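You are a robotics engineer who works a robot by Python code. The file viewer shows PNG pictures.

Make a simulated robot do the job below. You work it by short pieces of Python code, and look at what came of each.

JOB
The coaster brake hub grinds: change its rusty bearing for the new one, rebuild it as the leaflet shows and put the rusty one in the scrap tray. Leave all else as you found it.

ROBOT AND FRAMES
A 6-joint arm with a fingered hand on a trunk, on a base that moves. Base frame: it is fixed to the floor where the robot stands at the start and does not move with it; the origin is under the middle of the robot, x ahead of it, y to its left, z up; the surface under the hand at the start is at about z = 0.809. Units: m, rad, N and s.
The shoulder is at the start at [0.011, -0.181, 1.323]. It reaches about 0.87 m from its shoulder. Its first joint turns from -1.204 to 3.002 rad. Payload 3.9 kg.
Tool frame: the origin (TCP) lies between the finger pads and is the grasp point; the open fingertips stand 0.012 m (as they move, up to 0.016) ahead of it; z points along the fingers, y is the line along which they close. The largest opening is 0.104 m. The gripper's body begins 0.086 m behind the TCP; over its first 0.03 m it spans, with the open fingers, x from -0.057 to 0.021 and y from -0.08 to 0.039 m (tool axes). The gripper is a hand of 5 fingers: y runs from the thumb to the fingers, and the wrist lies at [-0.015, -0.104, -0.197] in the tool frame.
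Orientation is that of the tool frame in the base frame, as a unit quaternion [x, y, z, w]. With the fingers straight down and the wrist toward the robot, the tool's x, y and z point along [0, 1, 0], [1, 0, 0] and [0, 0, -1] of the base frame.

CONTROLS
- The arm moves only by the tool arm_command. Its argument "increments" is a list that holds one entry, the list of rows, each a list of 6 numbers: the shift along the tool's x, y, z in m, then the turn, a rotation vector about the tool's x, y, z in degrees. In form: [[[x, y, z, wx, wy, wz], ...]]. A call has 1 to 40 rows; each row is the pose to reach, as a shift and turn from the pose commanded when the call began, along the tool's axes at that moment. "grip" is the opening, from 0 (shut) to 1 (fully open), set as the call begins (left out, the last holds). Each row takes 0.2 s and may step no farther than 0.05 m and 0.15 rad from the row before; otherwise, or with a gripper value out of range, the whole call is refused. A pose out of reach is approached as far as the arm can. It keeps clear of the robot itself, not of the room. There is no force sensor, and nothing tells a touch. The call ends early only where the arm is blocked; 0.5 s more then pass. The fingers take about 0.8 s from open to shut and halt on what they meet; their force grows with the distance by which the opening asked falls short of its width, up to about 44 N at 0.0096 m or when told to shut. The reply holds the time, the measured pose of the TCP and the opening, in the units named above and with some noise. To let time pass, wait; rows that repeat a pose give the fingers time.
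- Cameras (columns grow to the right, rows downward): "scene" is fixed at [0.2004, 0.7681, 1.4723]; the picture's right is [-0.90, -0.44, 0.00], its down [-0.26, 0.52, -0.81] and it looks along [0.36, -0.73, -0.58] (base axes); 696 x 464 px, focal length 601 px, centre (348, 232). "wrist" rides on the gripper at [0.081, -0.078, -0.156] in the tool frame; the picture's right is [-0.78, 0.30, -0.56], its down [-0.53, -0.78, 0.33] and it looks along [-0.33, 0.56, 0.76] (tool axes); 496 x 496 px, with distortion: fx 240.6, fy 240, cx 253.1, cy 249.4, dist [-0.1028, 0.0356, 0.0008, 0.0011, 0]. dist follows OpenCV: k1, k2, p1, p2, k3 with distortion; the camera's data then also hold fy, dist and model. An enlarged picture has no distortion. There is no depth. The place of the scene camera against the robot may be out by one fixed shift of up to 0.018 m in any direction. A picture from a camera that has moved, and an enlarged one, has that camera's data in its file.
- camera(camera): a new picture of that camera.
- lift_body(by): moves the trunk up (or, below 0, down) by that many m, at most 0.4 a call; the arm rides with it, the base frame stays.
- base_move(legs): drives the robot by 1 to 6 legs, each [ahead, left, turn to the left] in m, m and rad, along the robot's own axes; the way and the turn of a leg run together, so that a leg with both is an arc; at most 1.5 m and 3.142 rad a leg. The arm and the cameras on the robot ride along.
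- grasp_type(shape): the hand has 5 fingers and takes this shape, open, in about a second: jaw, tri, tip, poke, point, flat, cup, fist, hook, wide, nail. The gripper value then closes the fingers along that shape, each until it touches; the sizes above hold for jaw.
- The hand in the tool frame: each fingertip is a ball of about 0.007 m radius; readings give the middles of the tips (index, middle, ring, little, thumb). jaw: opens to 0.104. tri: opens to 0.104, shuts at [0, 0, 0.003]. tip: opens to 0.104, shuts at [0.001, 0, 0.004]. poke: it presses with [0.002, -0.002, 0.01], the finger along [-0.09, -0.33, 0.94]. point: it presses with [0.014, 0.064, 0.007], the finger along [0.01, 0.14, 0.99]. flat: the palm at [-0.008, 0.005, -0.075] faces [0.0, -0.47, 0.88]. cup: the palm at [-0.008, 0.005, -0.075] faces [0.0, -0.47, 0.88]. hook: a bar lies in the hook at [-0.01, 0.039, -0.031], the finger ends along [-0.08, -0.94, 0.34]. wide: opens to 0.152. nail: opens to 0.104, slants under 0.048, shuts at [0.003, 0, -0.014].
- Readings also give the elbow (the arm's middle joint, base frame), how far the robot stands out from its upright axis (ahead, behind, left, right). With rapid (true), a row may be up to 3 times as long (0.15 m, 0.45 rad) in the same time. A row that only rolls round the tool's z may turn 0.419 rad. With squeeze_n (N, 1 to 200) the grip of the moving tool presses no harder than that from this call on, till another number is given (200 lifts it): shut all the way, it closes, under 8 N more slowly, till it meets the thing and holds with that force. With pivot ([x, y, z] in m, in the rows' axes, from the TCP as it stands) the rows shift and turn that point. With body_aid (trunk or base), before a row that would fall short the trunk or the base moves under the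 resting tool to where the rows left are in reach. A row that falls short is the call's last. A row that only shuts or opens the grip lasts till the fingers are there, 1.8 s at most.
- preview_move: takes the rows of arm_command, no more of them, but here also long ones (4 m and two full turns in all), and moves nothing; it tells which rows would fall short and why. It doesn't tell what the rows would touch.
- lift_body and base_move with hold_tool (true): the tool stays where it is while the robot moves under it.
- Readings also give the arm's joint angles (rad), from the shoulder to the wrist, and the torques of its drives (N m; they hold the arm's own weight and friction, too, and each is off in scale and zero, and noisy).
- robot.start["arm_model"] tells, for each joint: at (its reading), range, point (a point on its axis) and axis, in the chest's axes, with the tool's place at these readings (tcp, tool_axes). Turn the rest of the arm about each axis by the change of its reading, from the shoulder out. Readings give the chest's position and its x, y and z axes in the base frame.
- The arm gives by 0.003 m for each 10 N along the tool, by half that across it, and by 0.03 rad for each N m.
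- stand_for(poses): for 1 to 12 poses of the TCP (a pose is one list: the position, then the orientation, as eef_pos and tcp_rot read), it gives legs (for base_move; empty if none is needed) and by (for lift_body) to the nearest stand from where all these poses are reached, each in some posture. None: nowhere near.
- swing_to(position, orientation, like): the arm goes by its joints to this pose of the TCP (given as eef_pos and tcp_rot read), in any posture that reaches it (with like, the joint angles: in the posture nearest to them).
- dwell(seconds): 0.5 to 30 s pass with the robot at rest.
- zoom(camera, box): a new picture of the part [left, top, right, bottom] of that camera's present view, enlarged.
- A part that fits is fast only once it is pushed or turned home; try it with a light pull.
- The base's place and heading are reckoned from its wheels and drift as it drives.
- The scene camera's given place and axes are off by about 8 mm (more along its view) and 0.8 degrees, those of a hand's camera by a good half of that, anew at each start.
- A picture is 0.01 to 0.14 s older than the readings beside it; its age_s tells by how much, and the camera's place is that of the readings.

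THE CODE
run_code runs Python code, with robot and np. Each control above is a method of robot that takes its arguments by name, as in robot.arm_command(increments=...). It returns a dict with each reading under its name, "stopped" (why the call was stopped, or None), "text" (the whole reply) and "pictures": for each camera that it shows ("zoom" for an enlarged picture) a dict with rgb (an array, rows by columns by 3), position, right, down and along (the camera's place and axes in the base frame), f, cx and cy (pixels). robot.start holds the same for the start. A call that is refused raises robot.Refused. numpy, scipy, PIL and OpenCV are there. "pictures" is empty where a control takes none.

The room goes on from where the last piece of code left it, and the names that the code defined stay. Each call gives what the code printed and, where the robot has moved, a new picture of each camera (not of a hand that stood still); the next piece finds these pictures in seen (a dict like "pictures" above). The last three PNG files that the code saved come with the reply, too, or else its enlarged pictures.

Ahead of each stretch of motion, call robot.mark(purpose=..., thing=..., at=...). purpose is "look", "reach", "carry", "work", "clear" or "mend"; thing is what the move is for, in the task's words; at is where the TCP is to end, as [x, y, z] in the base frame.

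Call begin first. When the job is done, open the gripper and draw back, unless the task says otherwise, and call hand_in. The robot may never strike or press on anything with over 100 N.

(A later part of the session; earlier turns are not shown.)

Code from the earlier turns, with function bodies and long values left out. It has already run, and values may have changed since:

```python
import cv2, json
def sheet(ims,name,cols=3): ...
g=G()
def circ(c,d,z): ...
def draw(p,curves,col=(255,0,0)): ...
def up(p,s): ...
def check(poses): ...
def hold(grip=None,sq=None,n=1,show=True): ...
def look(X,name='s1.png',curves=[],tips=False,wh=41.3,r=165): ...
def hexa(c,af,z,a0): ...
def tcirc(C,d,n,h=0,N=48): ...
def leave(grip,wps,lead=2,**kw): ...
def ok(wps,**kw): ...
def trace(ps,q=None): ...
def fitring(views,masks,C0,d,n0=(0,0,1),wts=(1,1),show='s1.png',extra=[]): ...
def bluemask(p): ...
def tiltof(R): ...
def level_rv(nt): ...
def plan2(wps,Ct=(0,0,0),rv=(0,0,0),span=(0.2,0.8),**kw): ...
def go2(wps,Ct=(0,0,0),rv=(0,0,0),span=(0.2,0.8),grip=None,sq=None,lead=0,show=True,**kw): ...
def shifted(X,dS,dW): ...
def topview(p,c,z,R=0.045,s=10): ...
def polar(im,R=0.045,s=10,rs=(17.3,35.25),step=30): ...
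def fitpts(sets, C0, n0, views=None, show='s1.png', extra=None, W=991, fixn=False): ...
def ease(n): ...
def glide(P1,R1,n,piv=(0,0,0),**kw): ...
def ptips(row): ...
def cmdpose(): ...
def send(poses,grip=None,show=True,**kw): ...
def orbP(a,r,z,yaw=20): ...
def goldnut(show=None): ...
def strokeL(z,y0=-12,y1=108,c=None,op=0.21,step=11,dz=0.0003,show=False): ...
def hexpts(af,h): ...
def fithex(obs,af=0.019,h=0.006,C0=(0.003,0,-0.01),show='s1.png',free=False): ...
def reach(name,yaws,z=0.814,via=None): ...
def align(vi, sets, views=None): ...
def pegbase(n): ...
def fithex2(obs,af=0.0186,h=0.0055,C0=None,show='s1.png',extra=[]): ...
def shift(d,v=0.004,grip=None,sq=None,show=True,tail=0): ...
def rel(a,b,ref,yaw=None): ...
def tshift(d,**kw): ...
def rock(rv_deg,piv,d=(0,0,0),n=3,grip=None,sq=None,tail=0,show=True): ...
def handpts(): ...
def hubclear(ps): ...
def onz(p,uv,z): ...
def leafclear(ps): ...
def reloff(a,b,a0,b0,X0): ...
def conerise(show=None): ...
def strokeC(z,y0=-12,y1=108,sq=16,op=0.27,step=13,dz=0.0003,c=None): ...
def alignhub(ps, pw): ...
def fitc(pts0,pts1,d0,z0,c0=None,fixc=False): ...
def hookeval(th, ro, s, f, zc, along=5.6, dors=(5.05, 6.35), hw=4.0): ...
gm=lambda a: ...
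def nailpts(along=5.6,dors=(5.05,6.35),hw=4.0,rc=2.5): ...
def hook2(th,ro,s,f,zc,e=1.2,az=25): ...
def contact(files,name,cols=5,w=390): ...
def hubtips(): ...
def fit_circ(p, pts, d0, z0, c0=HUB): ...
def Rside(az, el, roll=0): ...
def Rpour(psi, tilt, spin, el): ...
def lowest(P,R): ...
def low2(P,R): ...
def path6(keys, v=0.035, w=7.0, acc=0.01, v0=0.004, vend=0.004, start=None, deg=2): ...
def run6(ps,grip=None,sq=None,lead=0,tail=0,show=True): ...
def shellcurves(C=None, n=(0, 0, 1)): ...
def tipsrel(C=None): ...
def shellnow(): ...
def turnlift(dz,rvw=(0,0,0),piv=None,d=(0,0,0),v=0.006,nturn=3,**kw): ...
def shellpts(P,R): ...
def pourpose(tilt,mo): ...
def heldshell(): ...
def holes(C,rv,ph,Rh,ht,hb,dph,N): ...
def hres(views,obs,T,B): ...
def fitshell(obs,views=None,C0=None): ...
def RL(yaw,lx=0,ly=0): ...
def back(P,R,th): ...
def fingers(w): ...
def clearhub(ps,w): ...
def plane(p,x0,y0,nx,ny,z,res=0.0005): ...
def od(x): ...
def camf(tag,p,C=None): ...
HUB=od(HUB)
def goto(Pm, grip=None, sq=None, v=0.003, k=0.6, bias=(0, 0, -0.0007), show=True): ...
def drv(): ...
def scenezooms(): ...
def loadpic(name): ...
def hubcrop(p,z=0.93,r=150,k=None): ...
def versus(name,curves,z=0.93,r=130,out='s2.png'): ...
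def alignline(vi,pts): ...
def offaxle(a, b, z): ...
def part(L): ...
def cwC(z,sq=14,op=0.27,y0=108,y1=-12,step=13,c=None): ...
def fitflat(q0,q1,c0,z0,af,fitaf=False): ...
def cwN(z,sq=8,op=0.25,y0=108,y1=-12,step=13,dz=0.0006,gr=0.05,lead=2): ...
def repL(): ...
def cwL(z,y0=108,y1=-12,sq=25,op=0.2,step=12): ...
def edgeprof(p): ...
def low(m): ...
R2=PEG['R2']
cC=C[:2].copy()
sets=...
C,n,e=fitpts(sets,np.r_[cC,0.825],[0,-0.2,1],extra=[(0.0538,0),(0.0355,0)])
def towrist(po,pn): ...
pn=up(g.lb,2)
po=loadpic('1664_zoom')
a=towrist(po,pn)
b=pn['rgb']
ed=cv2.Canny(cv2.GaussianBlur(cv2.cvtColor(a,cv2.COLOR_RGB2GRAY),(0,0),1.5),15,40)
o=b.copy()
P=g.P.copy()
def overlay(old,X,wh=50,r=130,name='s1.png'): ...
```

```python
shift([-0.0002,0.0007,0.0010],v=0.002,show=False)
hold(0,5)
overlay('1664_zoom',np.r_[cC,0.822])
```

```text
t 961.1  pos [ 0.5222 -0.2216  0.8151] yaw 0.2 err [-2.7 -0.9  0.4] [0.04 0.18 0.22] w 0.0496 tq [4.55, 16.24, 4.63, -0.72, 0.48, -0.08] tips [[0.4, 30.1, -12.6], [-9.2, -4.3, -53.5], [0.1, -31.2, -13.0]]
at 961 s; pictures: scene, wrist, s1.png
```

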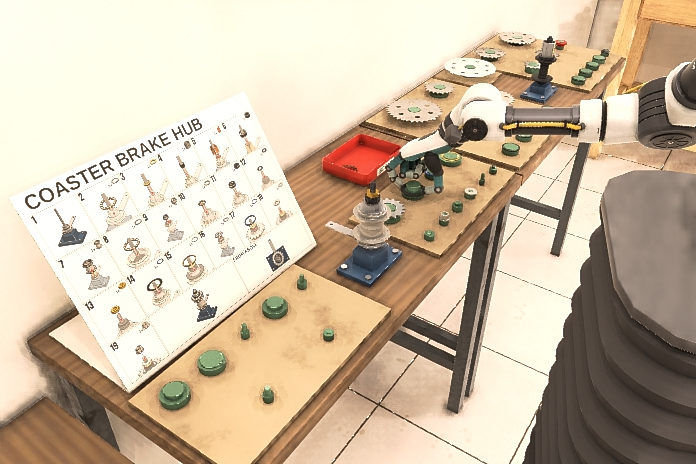

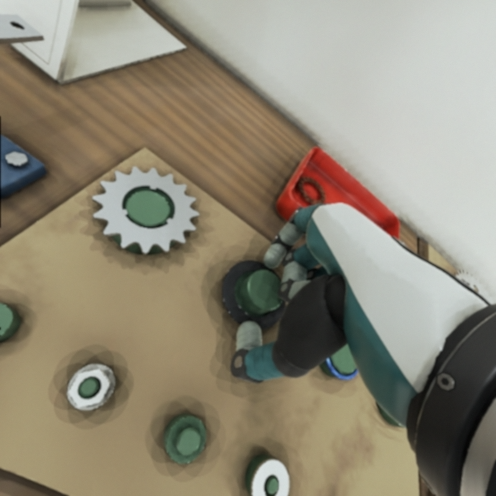

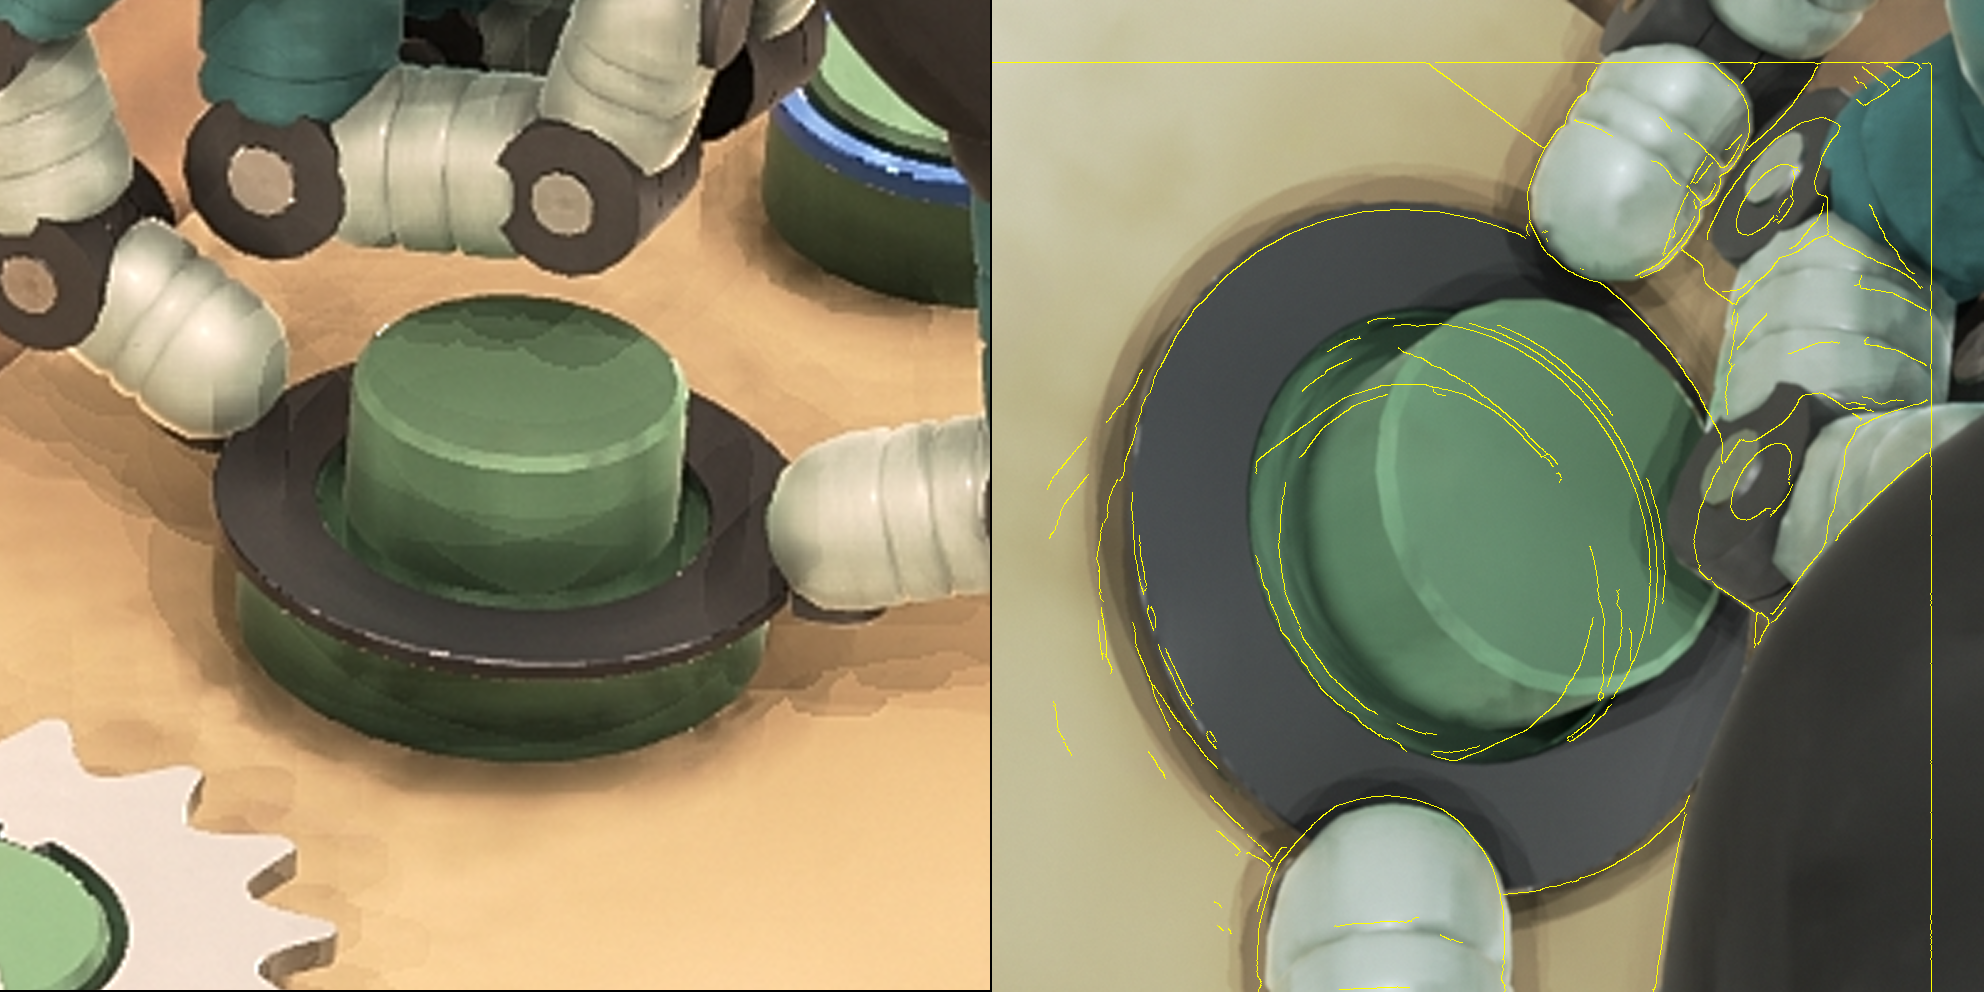

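```python
robot.mark(purpose='carry',thing='dust cap 14',at=[0.512,0.014,0.918])
P=g.P.copy()
send([(P+d,g.R) for d in np.array([[0.0002,-0.0009,0.0003],[0.0004,-0.0017,0.0012],[0.0005,-0.0019,0.003],[0.0005,-0.0019,0.0055],[0.0005,-0.0019,0.008]])])
overlay('1664_zoom',np.r_[cC,0.828])
```

```text
t 962.8  pos [ 0.5248 -0.2223  0.8211] yaw 0.2 err [-0.6  0.3 -1.6] [-0.02  0.12  0.24] w 0.048 tq [5.07, 17.21, 5.04, -0.82, 0.83, -0.13] tips [[0.4, 30.1, -12.6], [-9.0, -3.1, -56.8], [0.3, -31.5, -13.4]]
at 963 s; pictures: scene, wrist, s1.png
```

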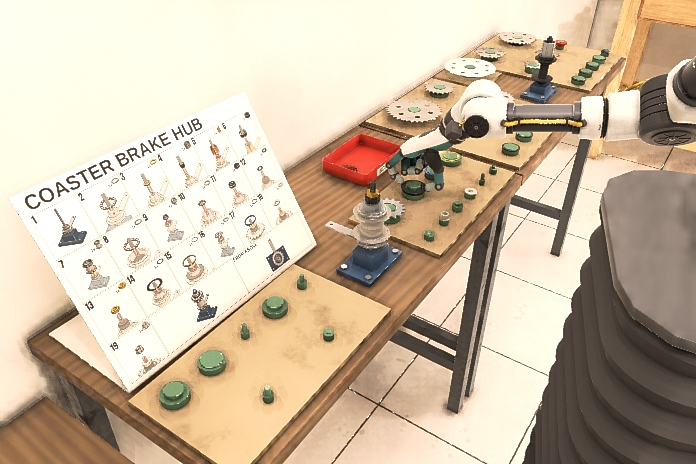

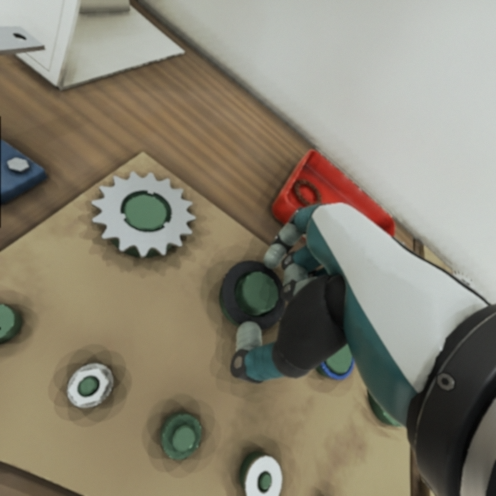

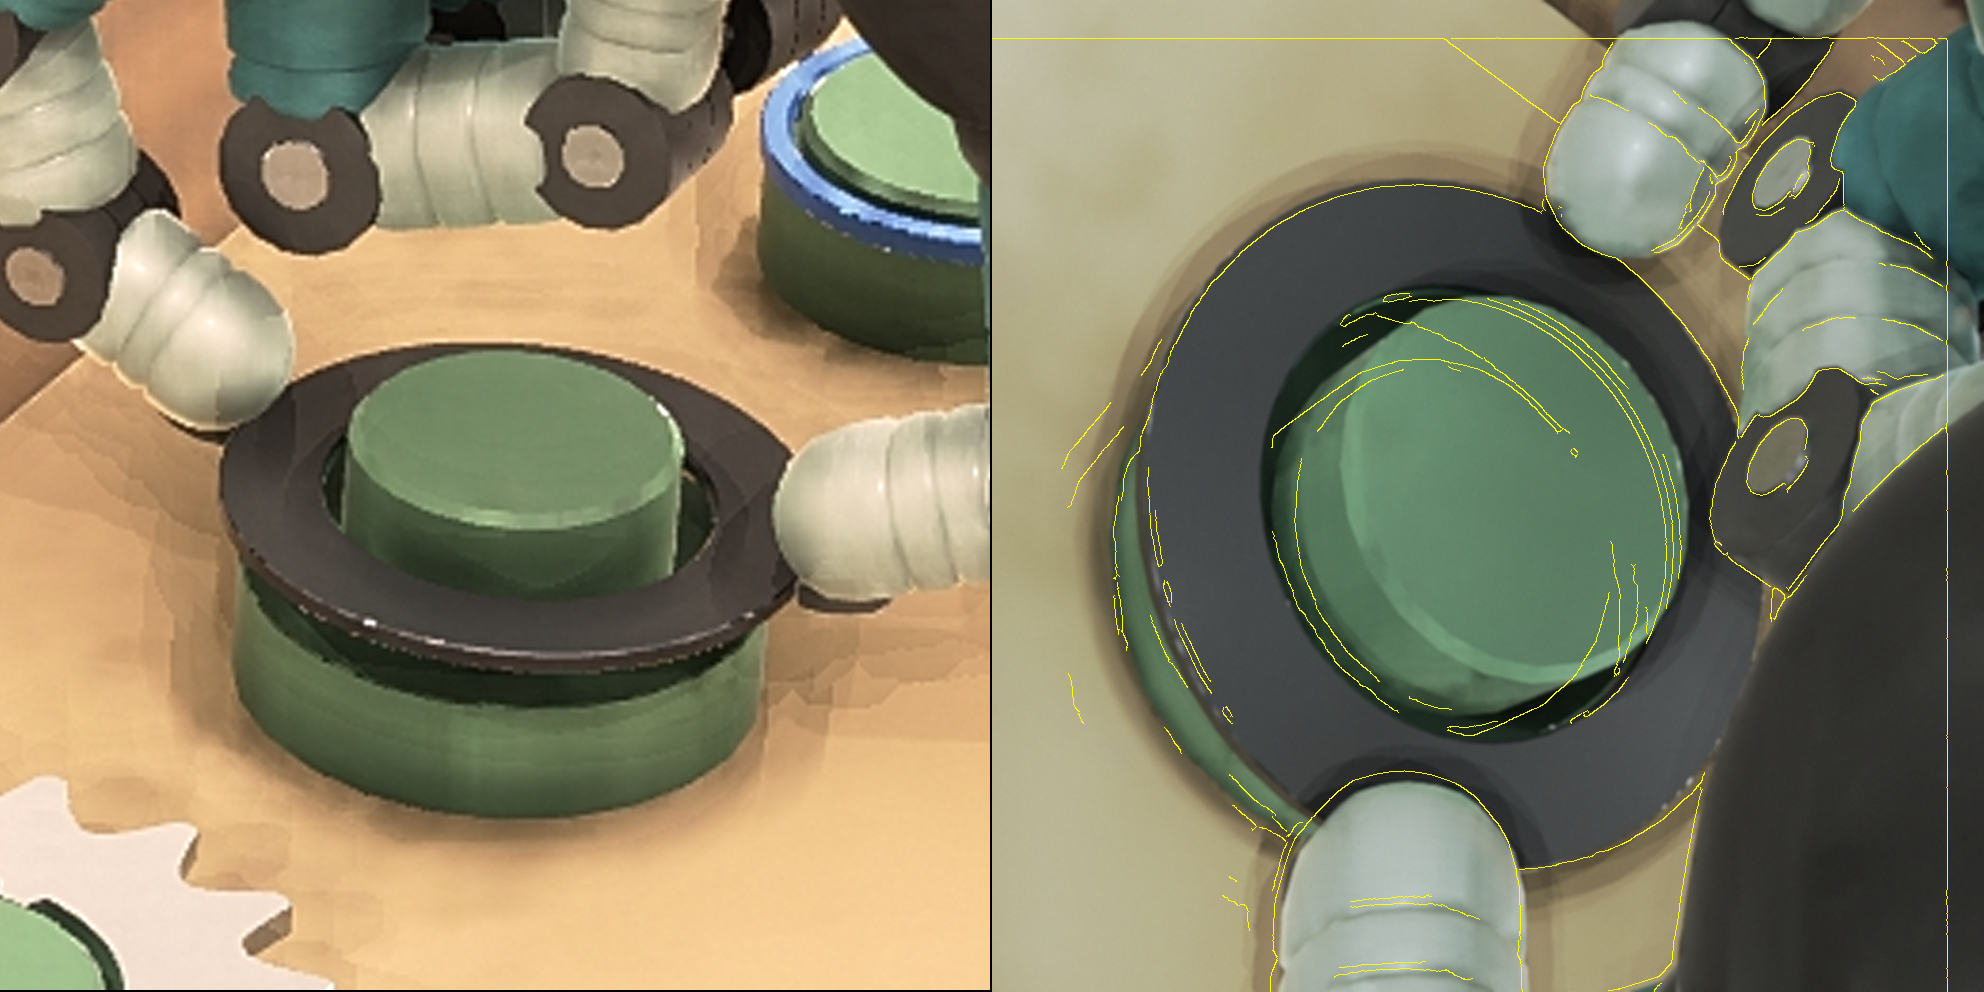

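```python
look(np.r_[cC,0.828],'s1.png',wh=50,r=130)
sets=[(0,0.0538,0,[(221,470),(250,412),(300,378),(400,349),(500,343),(620,360),(720,398),(785,450),(790,585),(720,632),(620,657),(500,654),(370,624),(270,568),(230,515)]),
      (1,0.0538,0,[(1420,180),(1300,205),(1210,280),(1160,380),(1150,480),(1168,600),(1222,720),(1290,792),(1530,205),(1660,295),(1735,420),(1715,745),(1660,820),(1560,864)])]
C,n,e=fitpts(sets,np.r_[cC,0.828],[0,0,1],extra=[(0.0538,0),(0.0355,0)])
print(C,n,e,'tool',(C-g.mP)@g.mR*1e3,'n tool',n@g.mR,np.degrees(level_rv(n@g.mR)),'off peg',(C[:2]-R2[:2])*1e3)
Cc=np.array([0.0012,-0.0003,-0.006])
ps=plan2([(R2[0]+0.001,R2[1]+0.001,0.845,0,0.008),(R2[0],R2[1]+0.01,0.93,3),(0.522,-0.08,1.0,28),(HUB[0]+0.0015,HUB[1],0.998,55),(HUB[0]+0.0015,HUB[1],0.975,55,0.012)],Ct=Cc,rv=np.radians([0,6.8,0]),v=0.03,acc=0.006,blend=0.03,vend=0.003)
print(len(ps),check(ps))
```

```text
[ 0.5234 -0.2221  0.8287] [-0.0176 -0.0153  0.9997] 0.2577446326716975 tool [ 1.0912 -1.3886 -7.4967] n tool [ 0.1028 -0.0198 -0.9945] [1.1358 5.9016 0.    ] off peg [-0.8247  2.1519]
18 None
at 963 s; pictures: scene, wrist, s1.png
```

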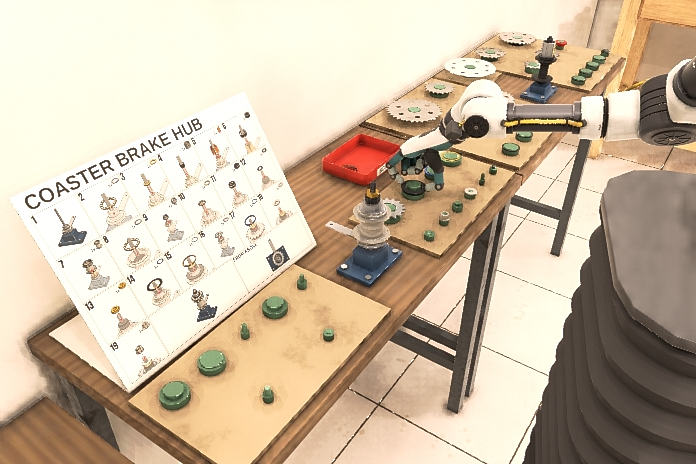

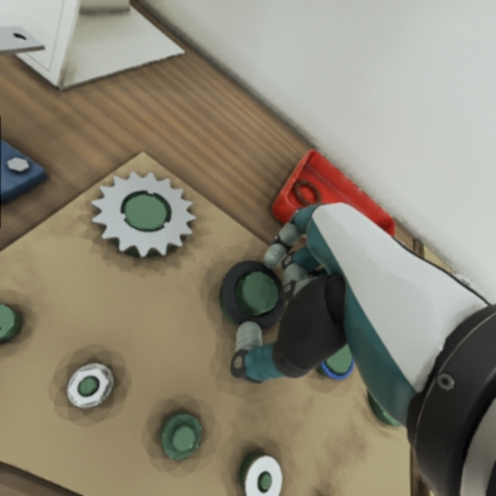

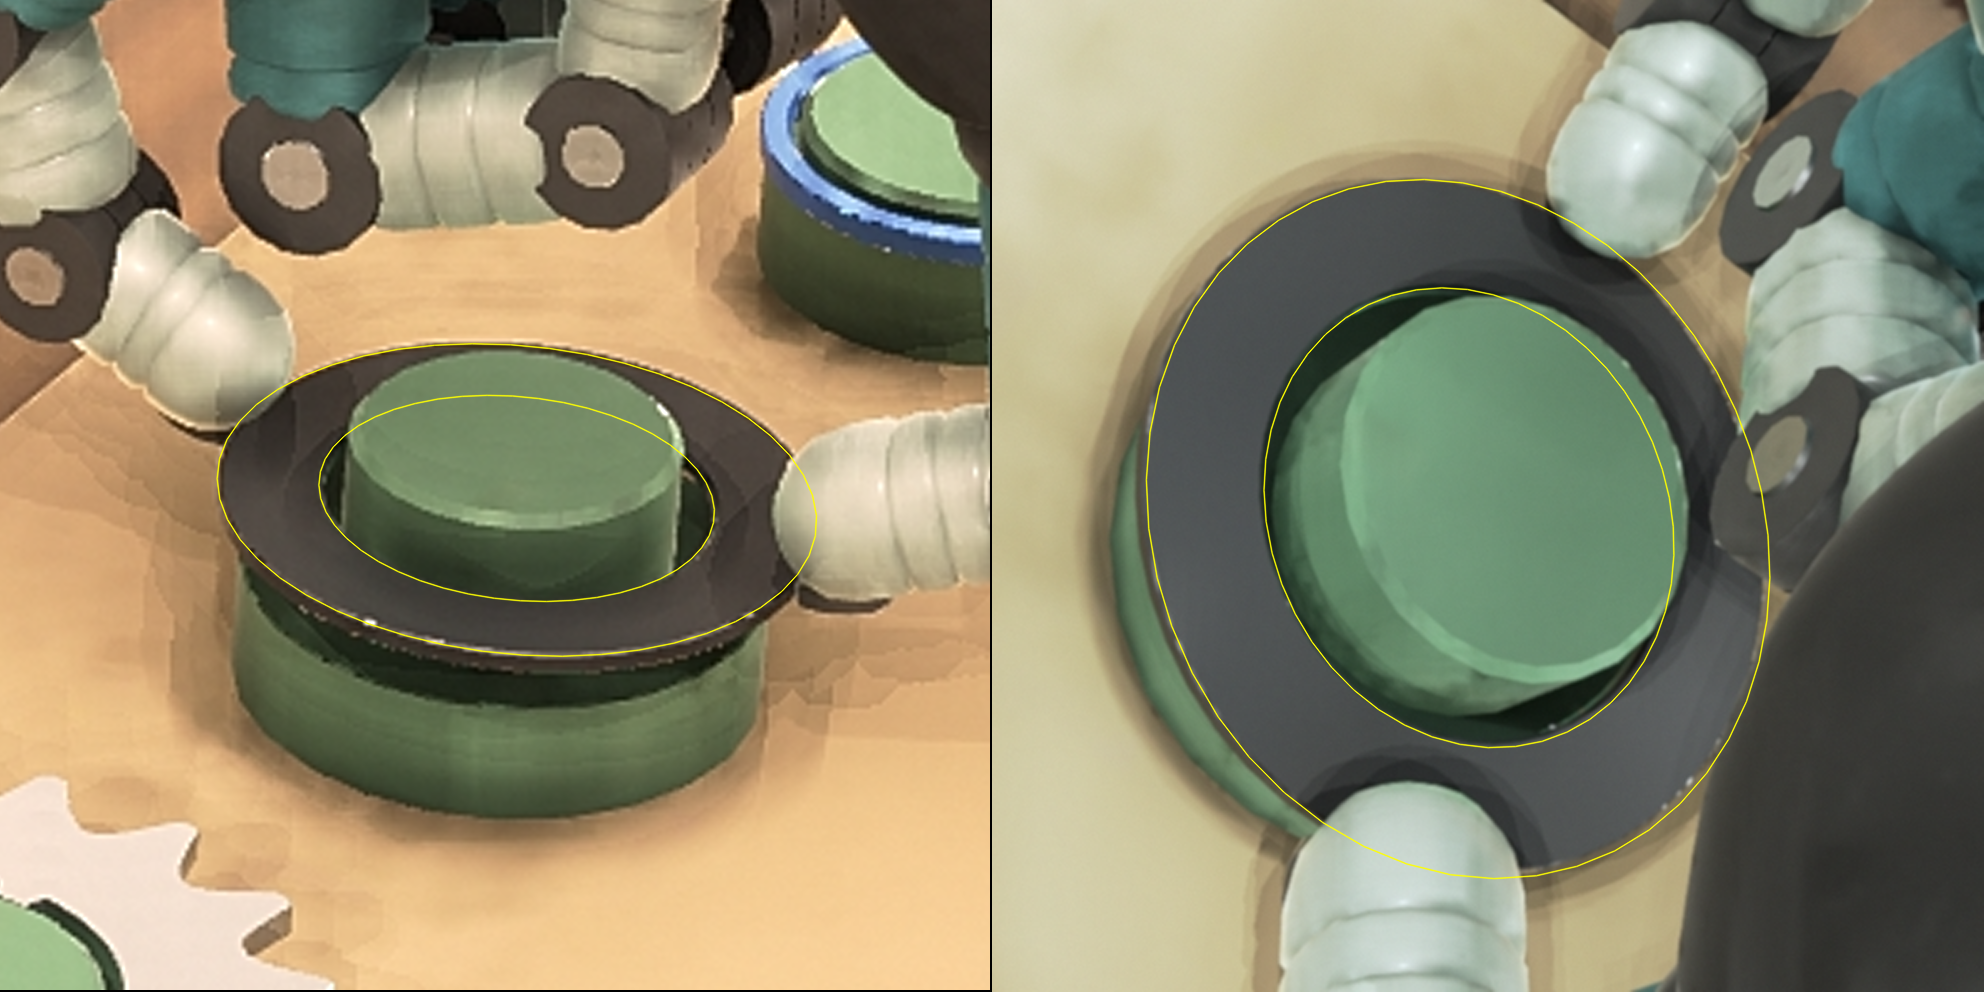

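```python
Cc=np.array([0.0012,-0.0005,-0.0068])
c0=g.P+g.R@Cc
ps=plan2([(c0[0]+0.0003,c0[1]-0.0015,c0[2]+0.004,0,0.003),(c0[0]+0.0003,c0[1]-0.0015,0.85,0,0.008),(R2[0],R2[1]+0.01,0.93,3),(0.522,-0.08,1.0,28),(HUB[0]+0.0012,HUB[1],0.998,55),(HUB[0]+0.0012,HUB[1],0.949,55,0.012)],Ct=Cc,rv=np.radians([0.7,6.3,0]),v=0.03,acc=0.006,blend=0.03,vend=0.003)
print(len(ps));run6(ps)
look(np.r_[HUB,0.945],'s1.png',wh=50,r=150)
```

```text
21
t 967.3  pos [0.5108 0.0145 0.9437] yaw 54.9 err [-2.6 -0.3  1.6] [ 0.28  0.06 -0.15] w 0.048 tq [7.53, 8.18, 6.58, -0.19, 0.85, -0.07] tips [[0.4, 30.1, -12.6], [-9.0, -3.1, -56.8], [-0.1, -30.6, -12.8]]
at 967 s; pictures: scene, wrist, s1.png
```

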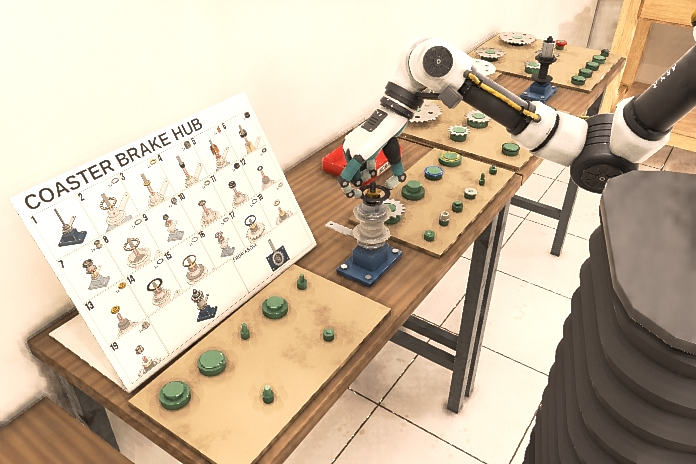

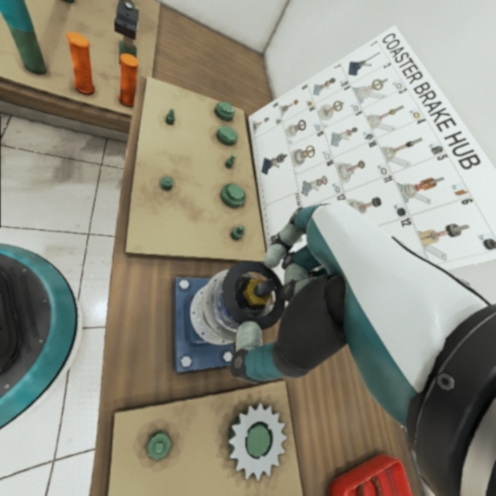

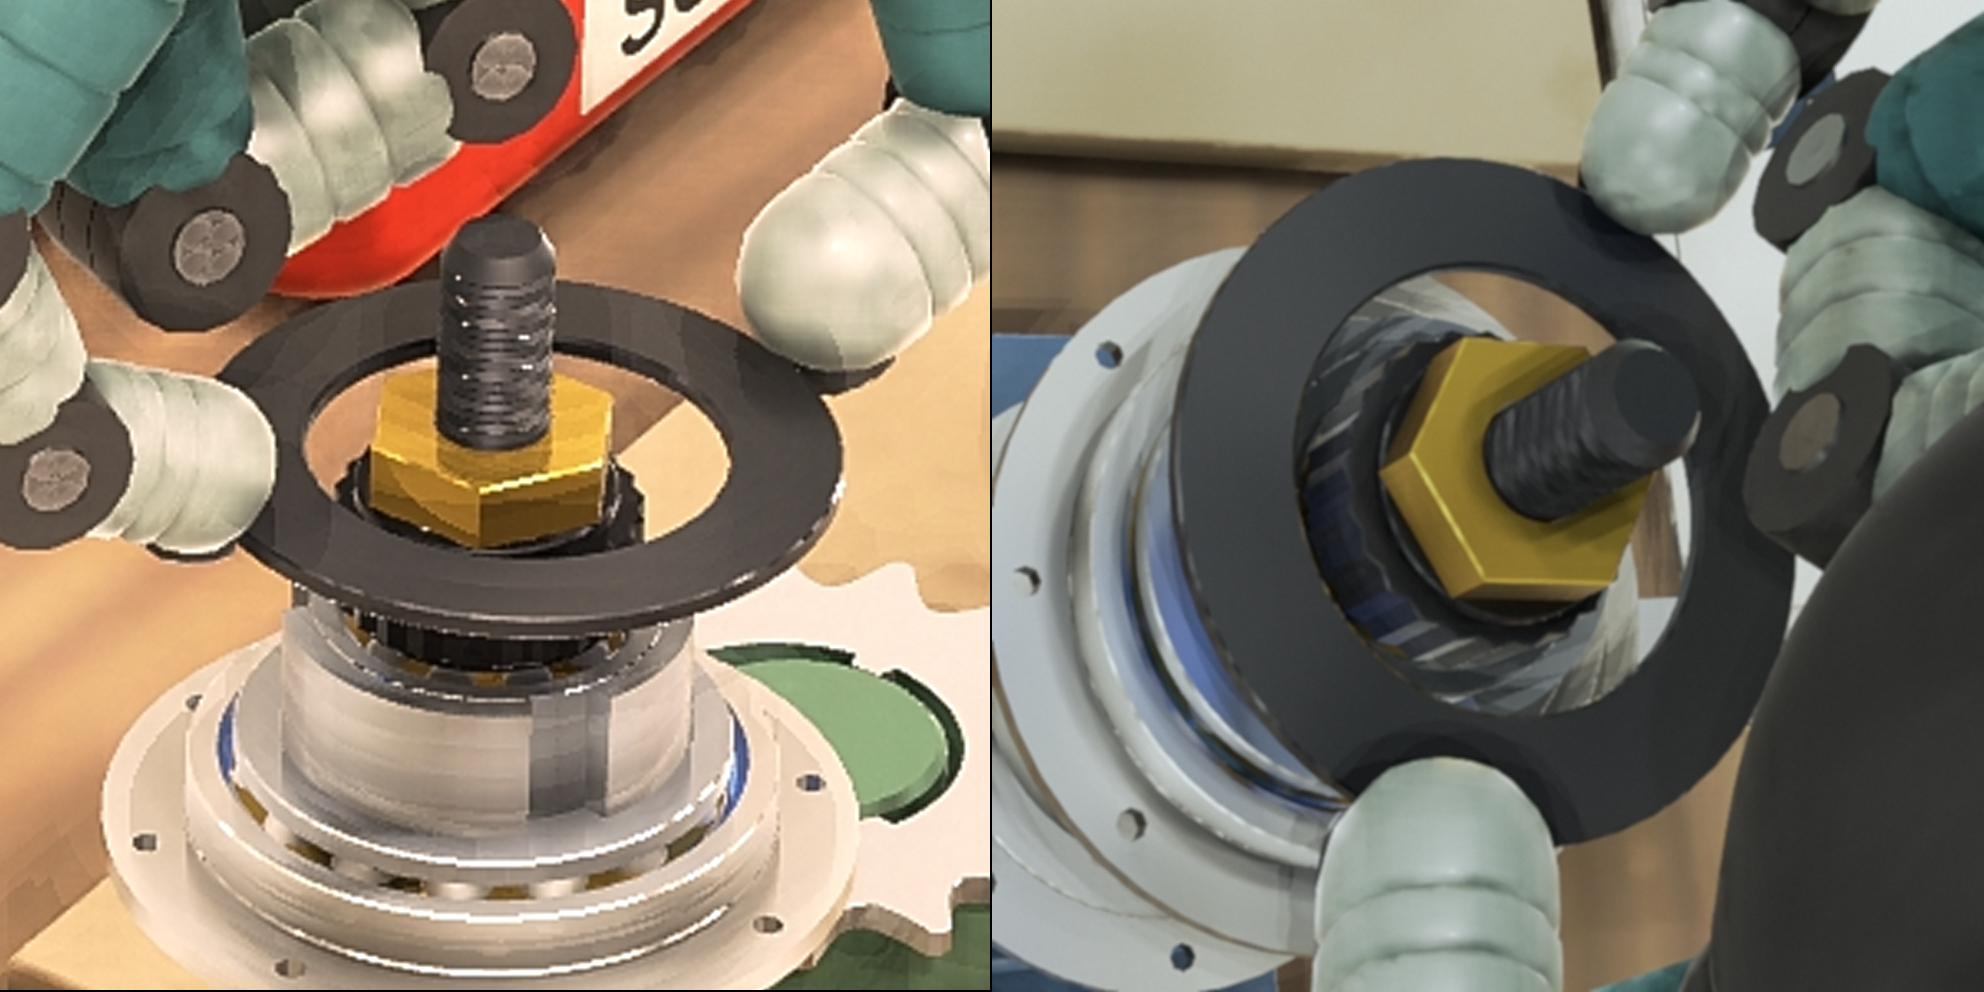

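```python
alignhub((498,238),(1655,396))
sets=[(0,0.0538,0,[(225,375),(300,316),(400,287),(580,283),(680,305),(815,395),(842,460),(800,555),(700,602),(560,622),(420,613),(310,580),(245,535)]),
      (0,0.0355,0,[(303,435),(340,378),(430,340),(560,338),(660,368),(720,425),(730,470),(690,522),(600,553),(500,557),(400,538),(325,490)]),
      (1,0.0538,0,[(1455,158),(1330,185),(1240,265),(1190,370),(1182,480),(1205,600),(1260,700),(1335,780),(1570,183),(1700,280),(1765,400),(1790,610),(1760,690),(1680,800),(1590,840)]),
      (1,0.0355,0,[(1470,262),(1380,290),(1315,370),(1297,470),(1320,580),(1390,670),(1500,714),(1600,700),(1680,630)])]
C,n,e=fitpts(sets,np.r_[HUB,0.951],[0,0,1],show=None)
sheet([draw(p,[tcirc(C,0.0538,n),tcirc(C,0.0355,n),circ(HUB,0.0346,0.934),circ(HUB,0.0068,0.970),hexa(HUB,0.0189,0.952,48)],(255,255,0)) for p in g.views],'s1.png')
print(C,n,e,'off',(C[:2]-HUB)*1e3,'tool',(C-g.mP)@g.mR*1e3)
```

```text
shift [-6.7  0.9]
shift [ 5.7 -4.4]
[0.5098 0.0138 0.9499] [ 0.0016 -0.0063  1.    ] 0.2581709650418665 off [-1.8241 -0.937 ] tool [ 1.131  -1.2134 -6.1177]
at 967 s; pictures: s1.png
```

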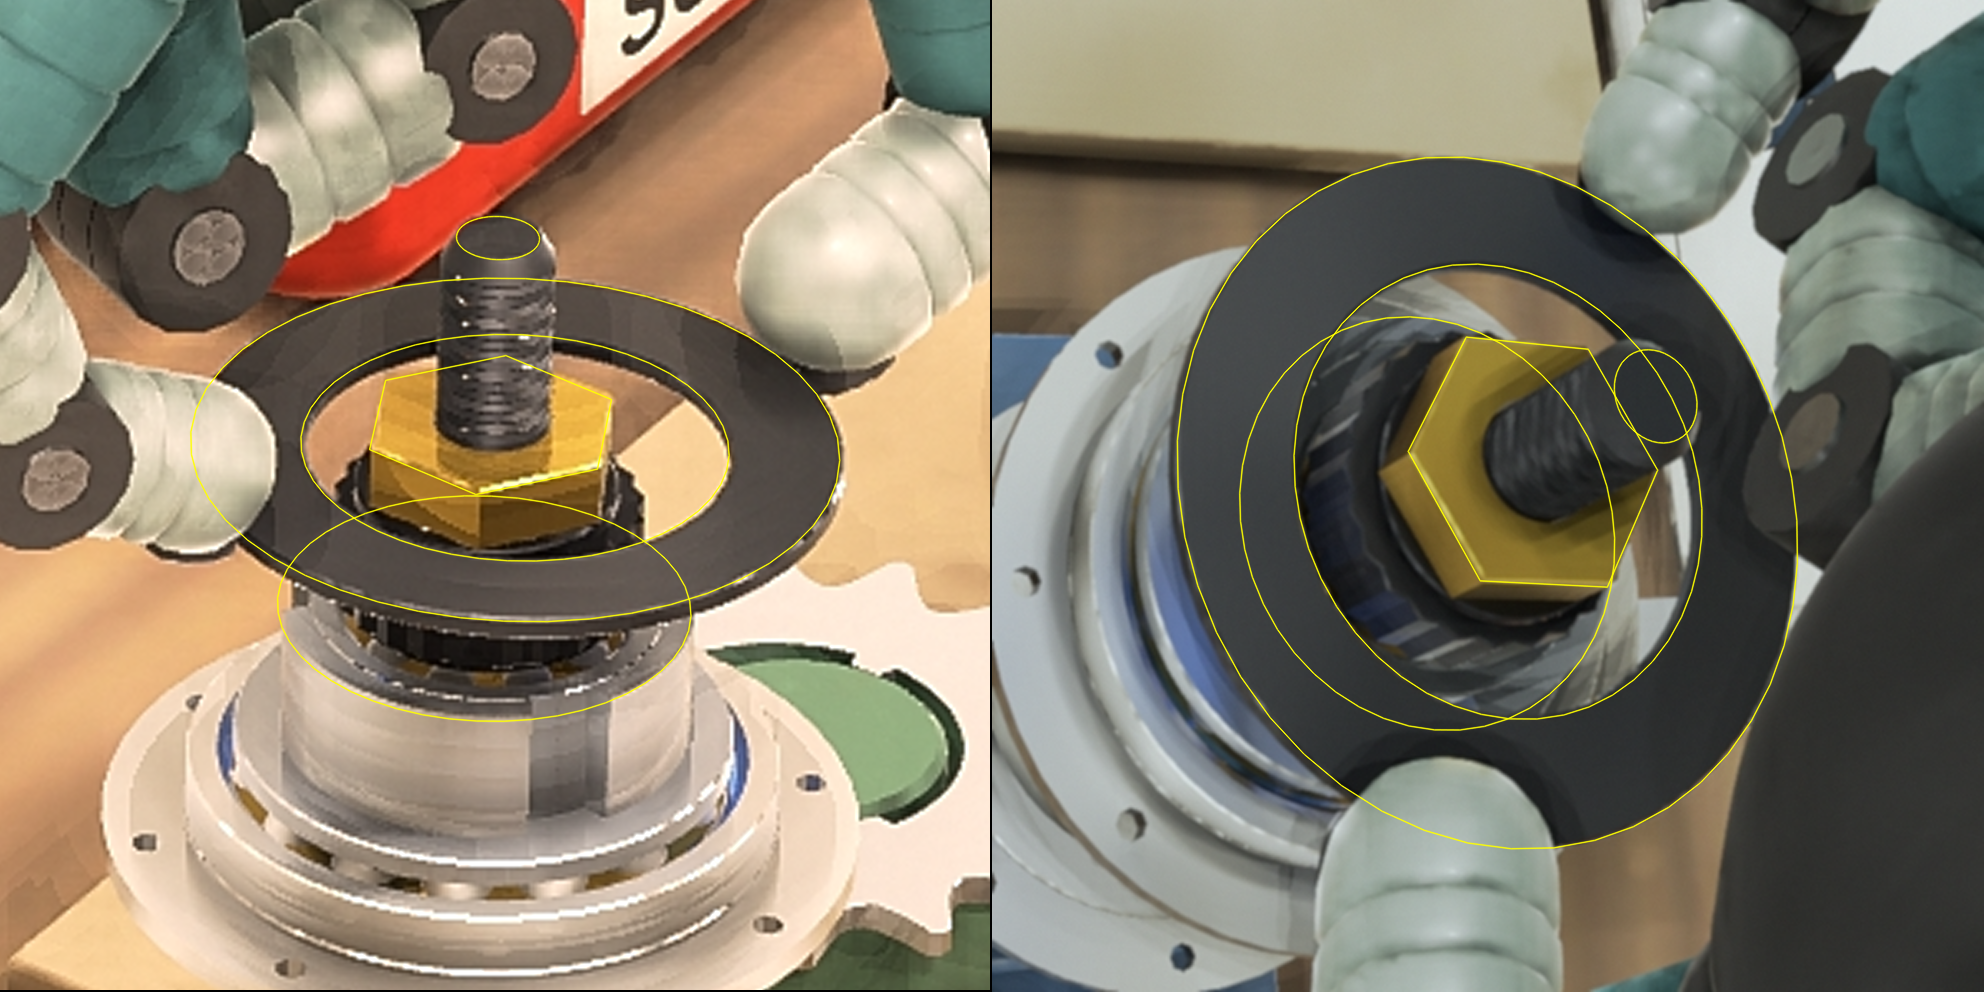

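```python
P=g.P.copy()
send([(P+d,g.R) for d in np.array([[0.0006,0.0004,-0.001],[0.0012,0.0007,-0.0035],[0.0014,0.0008,-0.0065],[0.0014,0.0008,-0.0092],[0.0014,0.0008,-0.011],[0.0014,0.0008,-0.0118]])])
look(np.r_[HUB,0.94],'s1.png',wh=50,r=150)
```

```text
t 968.8  pos [0.5135 0.0149 0.931 ] yaw 54.8 err [-1.3 -0.7  0.7] [ 0.31 -0.03 -0.26] w 0.048 tq [7.53, 7.59, 6.51, -0.19, 0.8, -0.12] tips [[0.4, 30.1, -12.6], [-9.0, -3.1, -56.8], [-0.1, -30.6, -12.8]]
at 969 s; pictures: scene, wrist, s1.png
```

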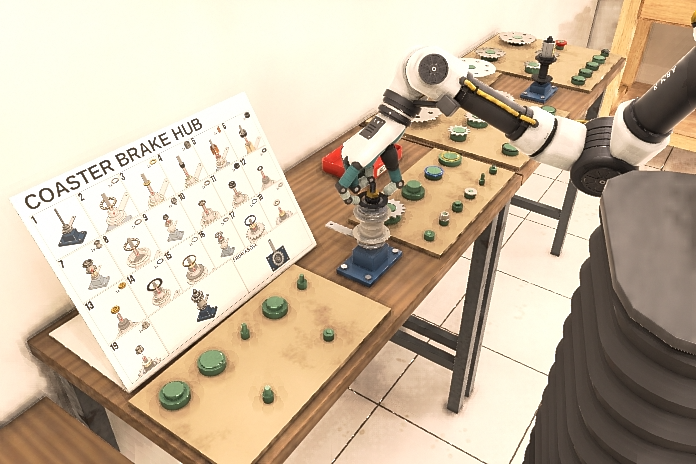

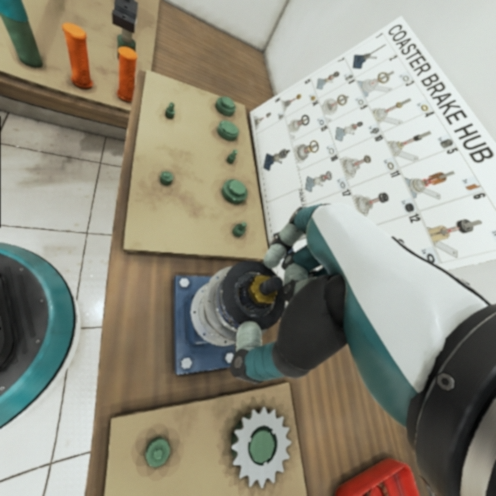

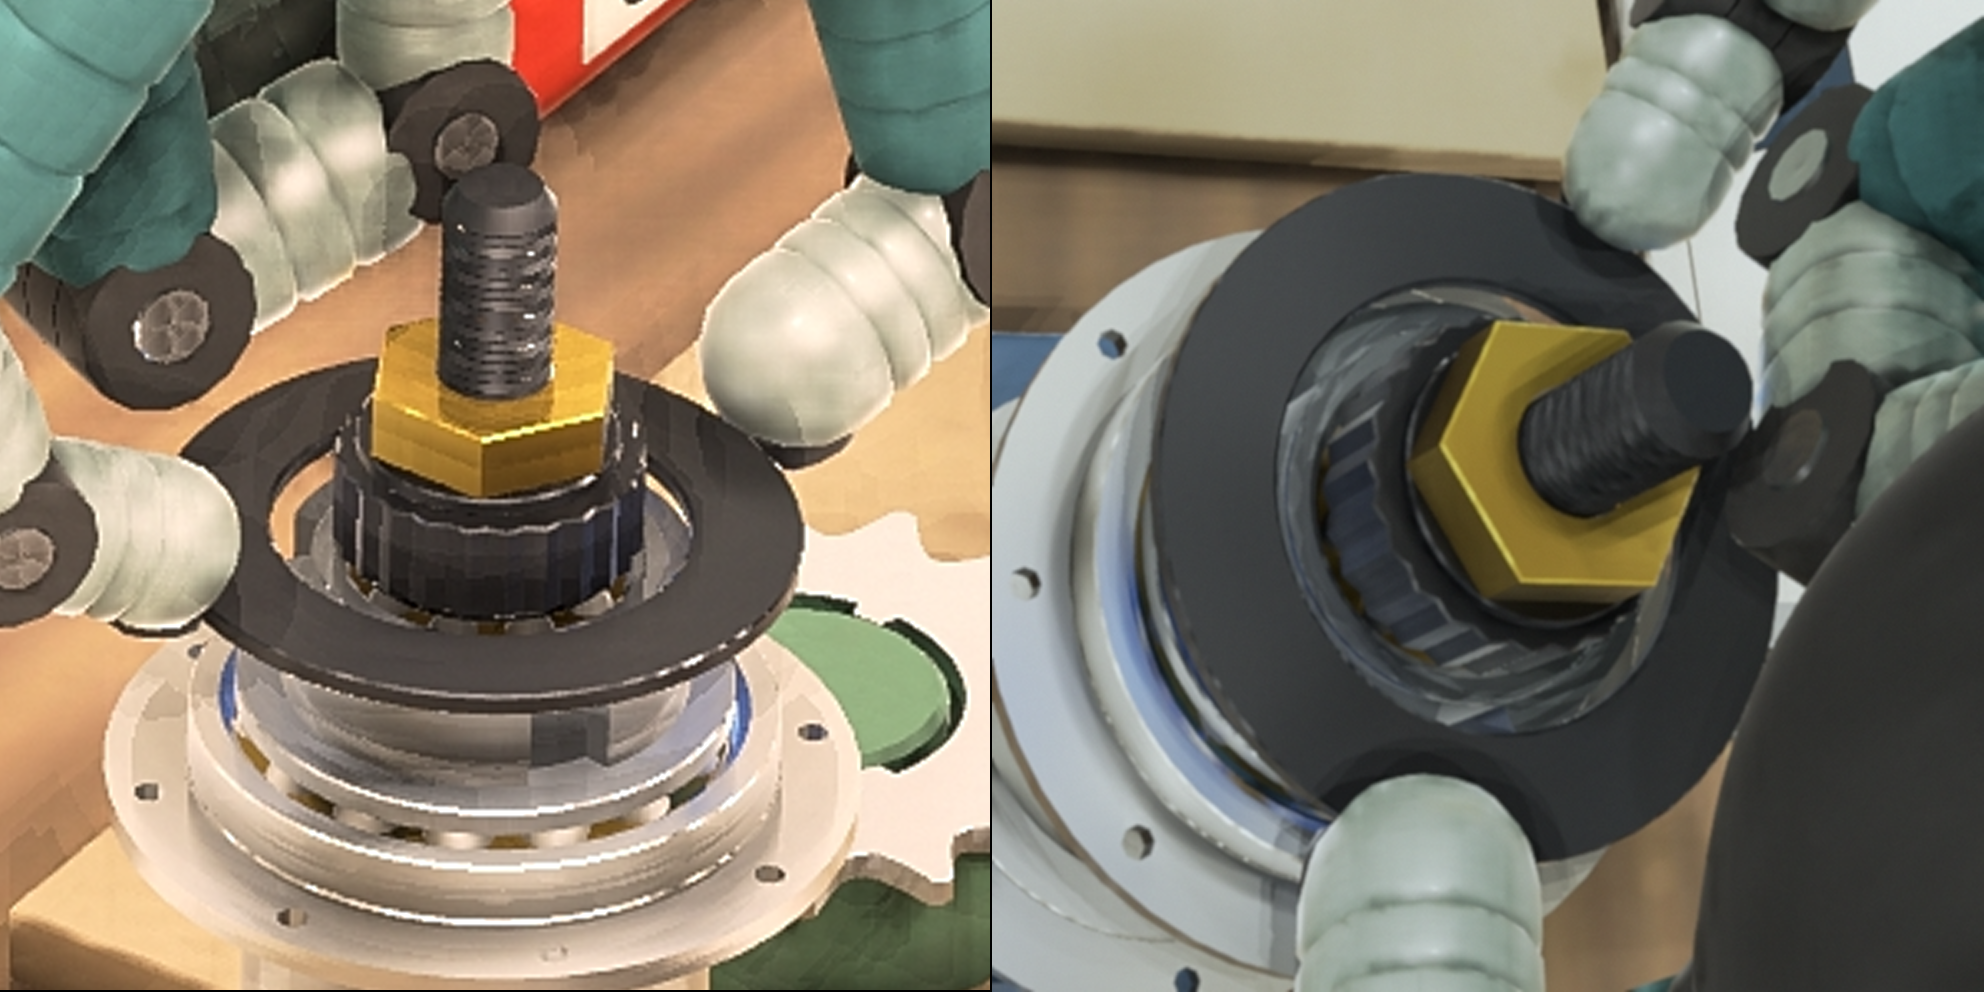

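```python
alignhub((500,187),(1706,380))
sets=[(0,0.0538,0,[(188,448),(260,393),(375,359),(620,372),(690,396),(780,470),(803,535),(765,620),(660,677),(520,697),(390,686),(280,653),(210,608)]),
      (0,0.0355,0,[(270,510),(290,465),(330,438),(655,455),(690,500),(692,545),(650,598),(560,628),(460,631),(360,610),(290,563)]),
      (1,0.0538,0,[(1435,174),(1315,200),(1225,275),(1172,385),(1163,500),(1185,615),(1240,717),(1318,797),(1555,200),(1680,298),(1775,610),(1745,705),(1665,812),(1570,857)]),
      (1,0.0355,0,[(1450,278),(1360,305),(1297,385),(1277,485),(1300,595),(1370,686),(1480,732),(1580,718),(1660,648)])]
C,n,e=fitpts(sets,np.r_[HUB,0.938],[0,0,1],show=None)
sheet([draw(p,[tcirc(C,0.0355,n),circ(HUB,0.0346,0.9345),circ(HUB,0.042,0.9222),hexa(HUB,0.0189,0.952,48)],(255,255,0)) for p in g.views],'s1.png')
print(C,n,e,'off',(C[:2]-HUB)*1e3,'tool',(C-g.mP)@g.mR*1e3)
```

```text
shift [-6.6  0.6]
shift [6.9 6.5]
[0.5122 0.015  0.9376] [ 0.005  -0.0092  0.9999] 0.23302388756540718 off [0.6032 0.2078] tool [ 1.8215 -0.7382 -6.4532]
at 969 s; pictures: s1.png
```

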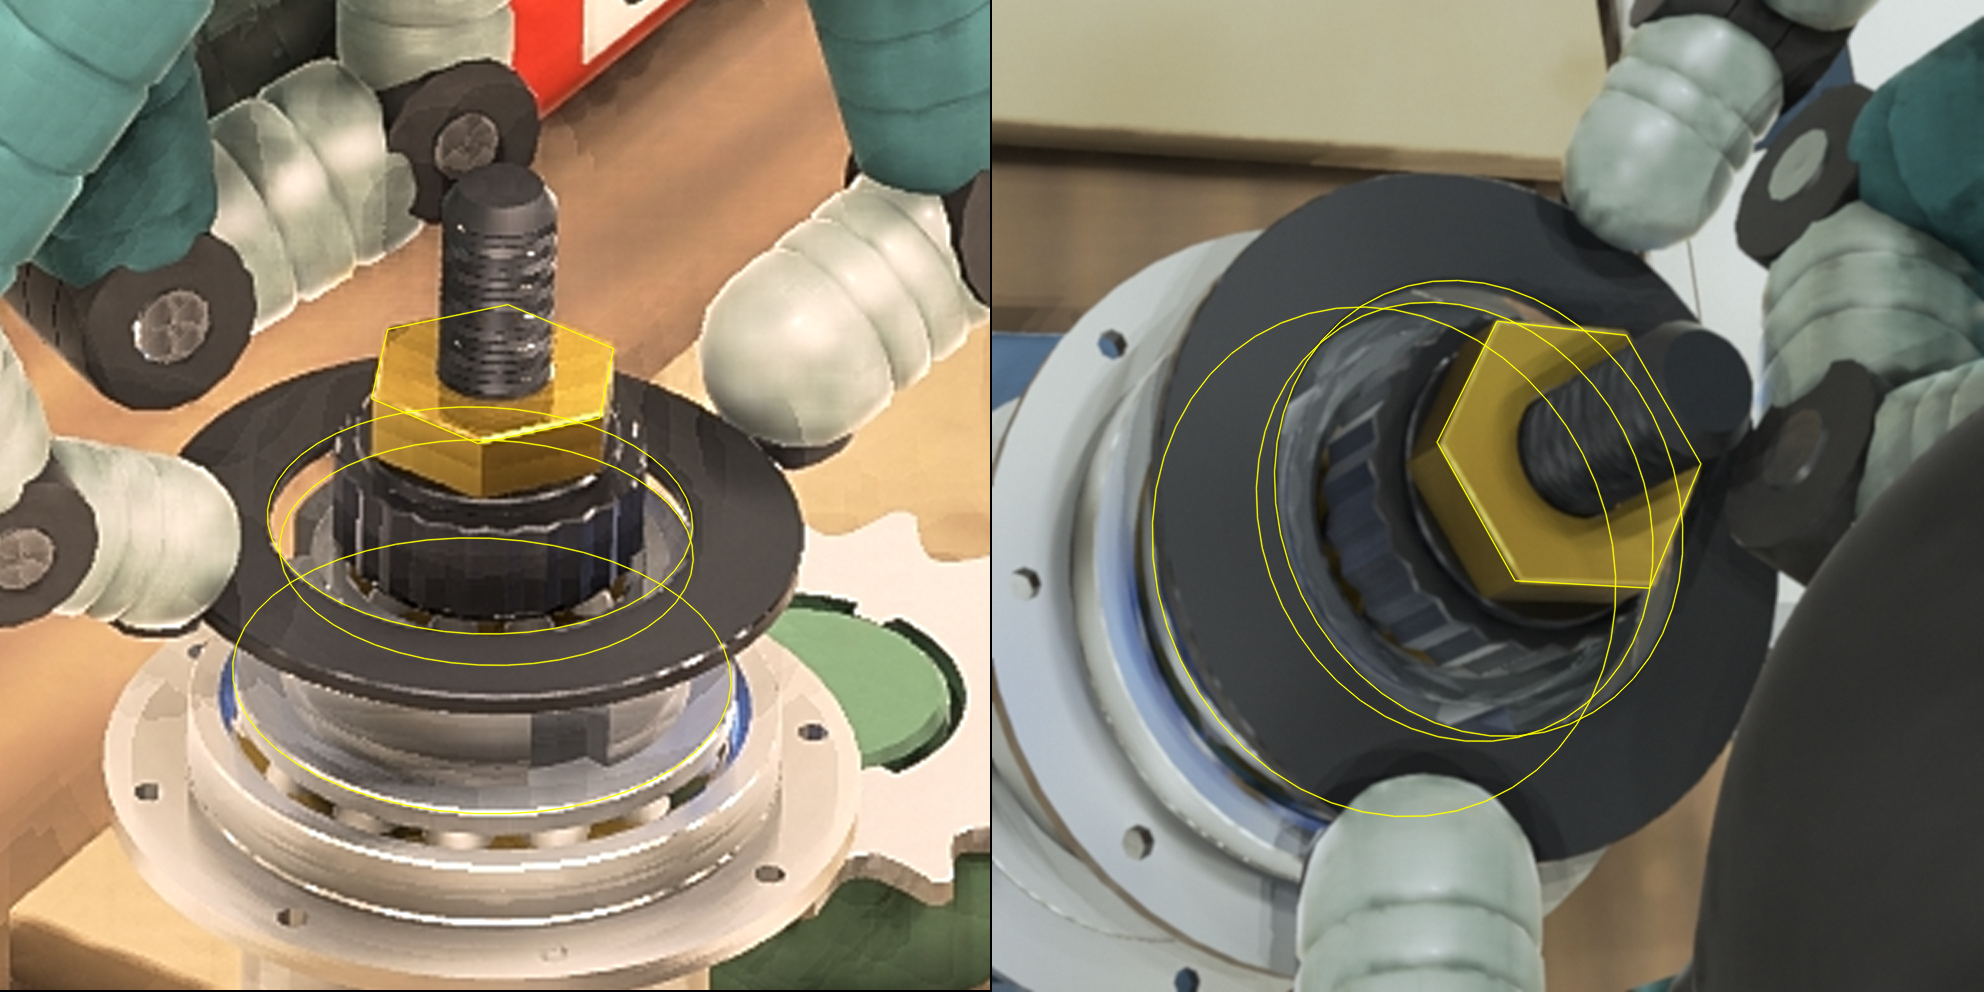

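```python
P=g.P.copy()
send([(P+d,g.R) for d in np.array([[-0.0007,-0.0002,-0.0004],[-0.0008,-0.0002,-0.0012],[-0.0008,-0.0002,-0.0022],[-0.0008,-0.0002,-0.0032]])])
look(np.r_[HUB,0.94],'s1.png',wh=50,r=150)
```

```text
t 969.7  pos [0.5117 0.0148 0.9278] yaw 54.8 err [-2.4 -0.6  0.7] [ 0.3   0.01 -0.2 ] w 0.048 tq [7.59, 7.89, 6.48, -0.26, 0.71, -0.08] tips [[0.3, 29.8, -14.4], [-9.0, -3.1, -56.8], [1.1, -31.1, -12.7]]
at 970 s; pictures: scene, wrist, s1.png
```

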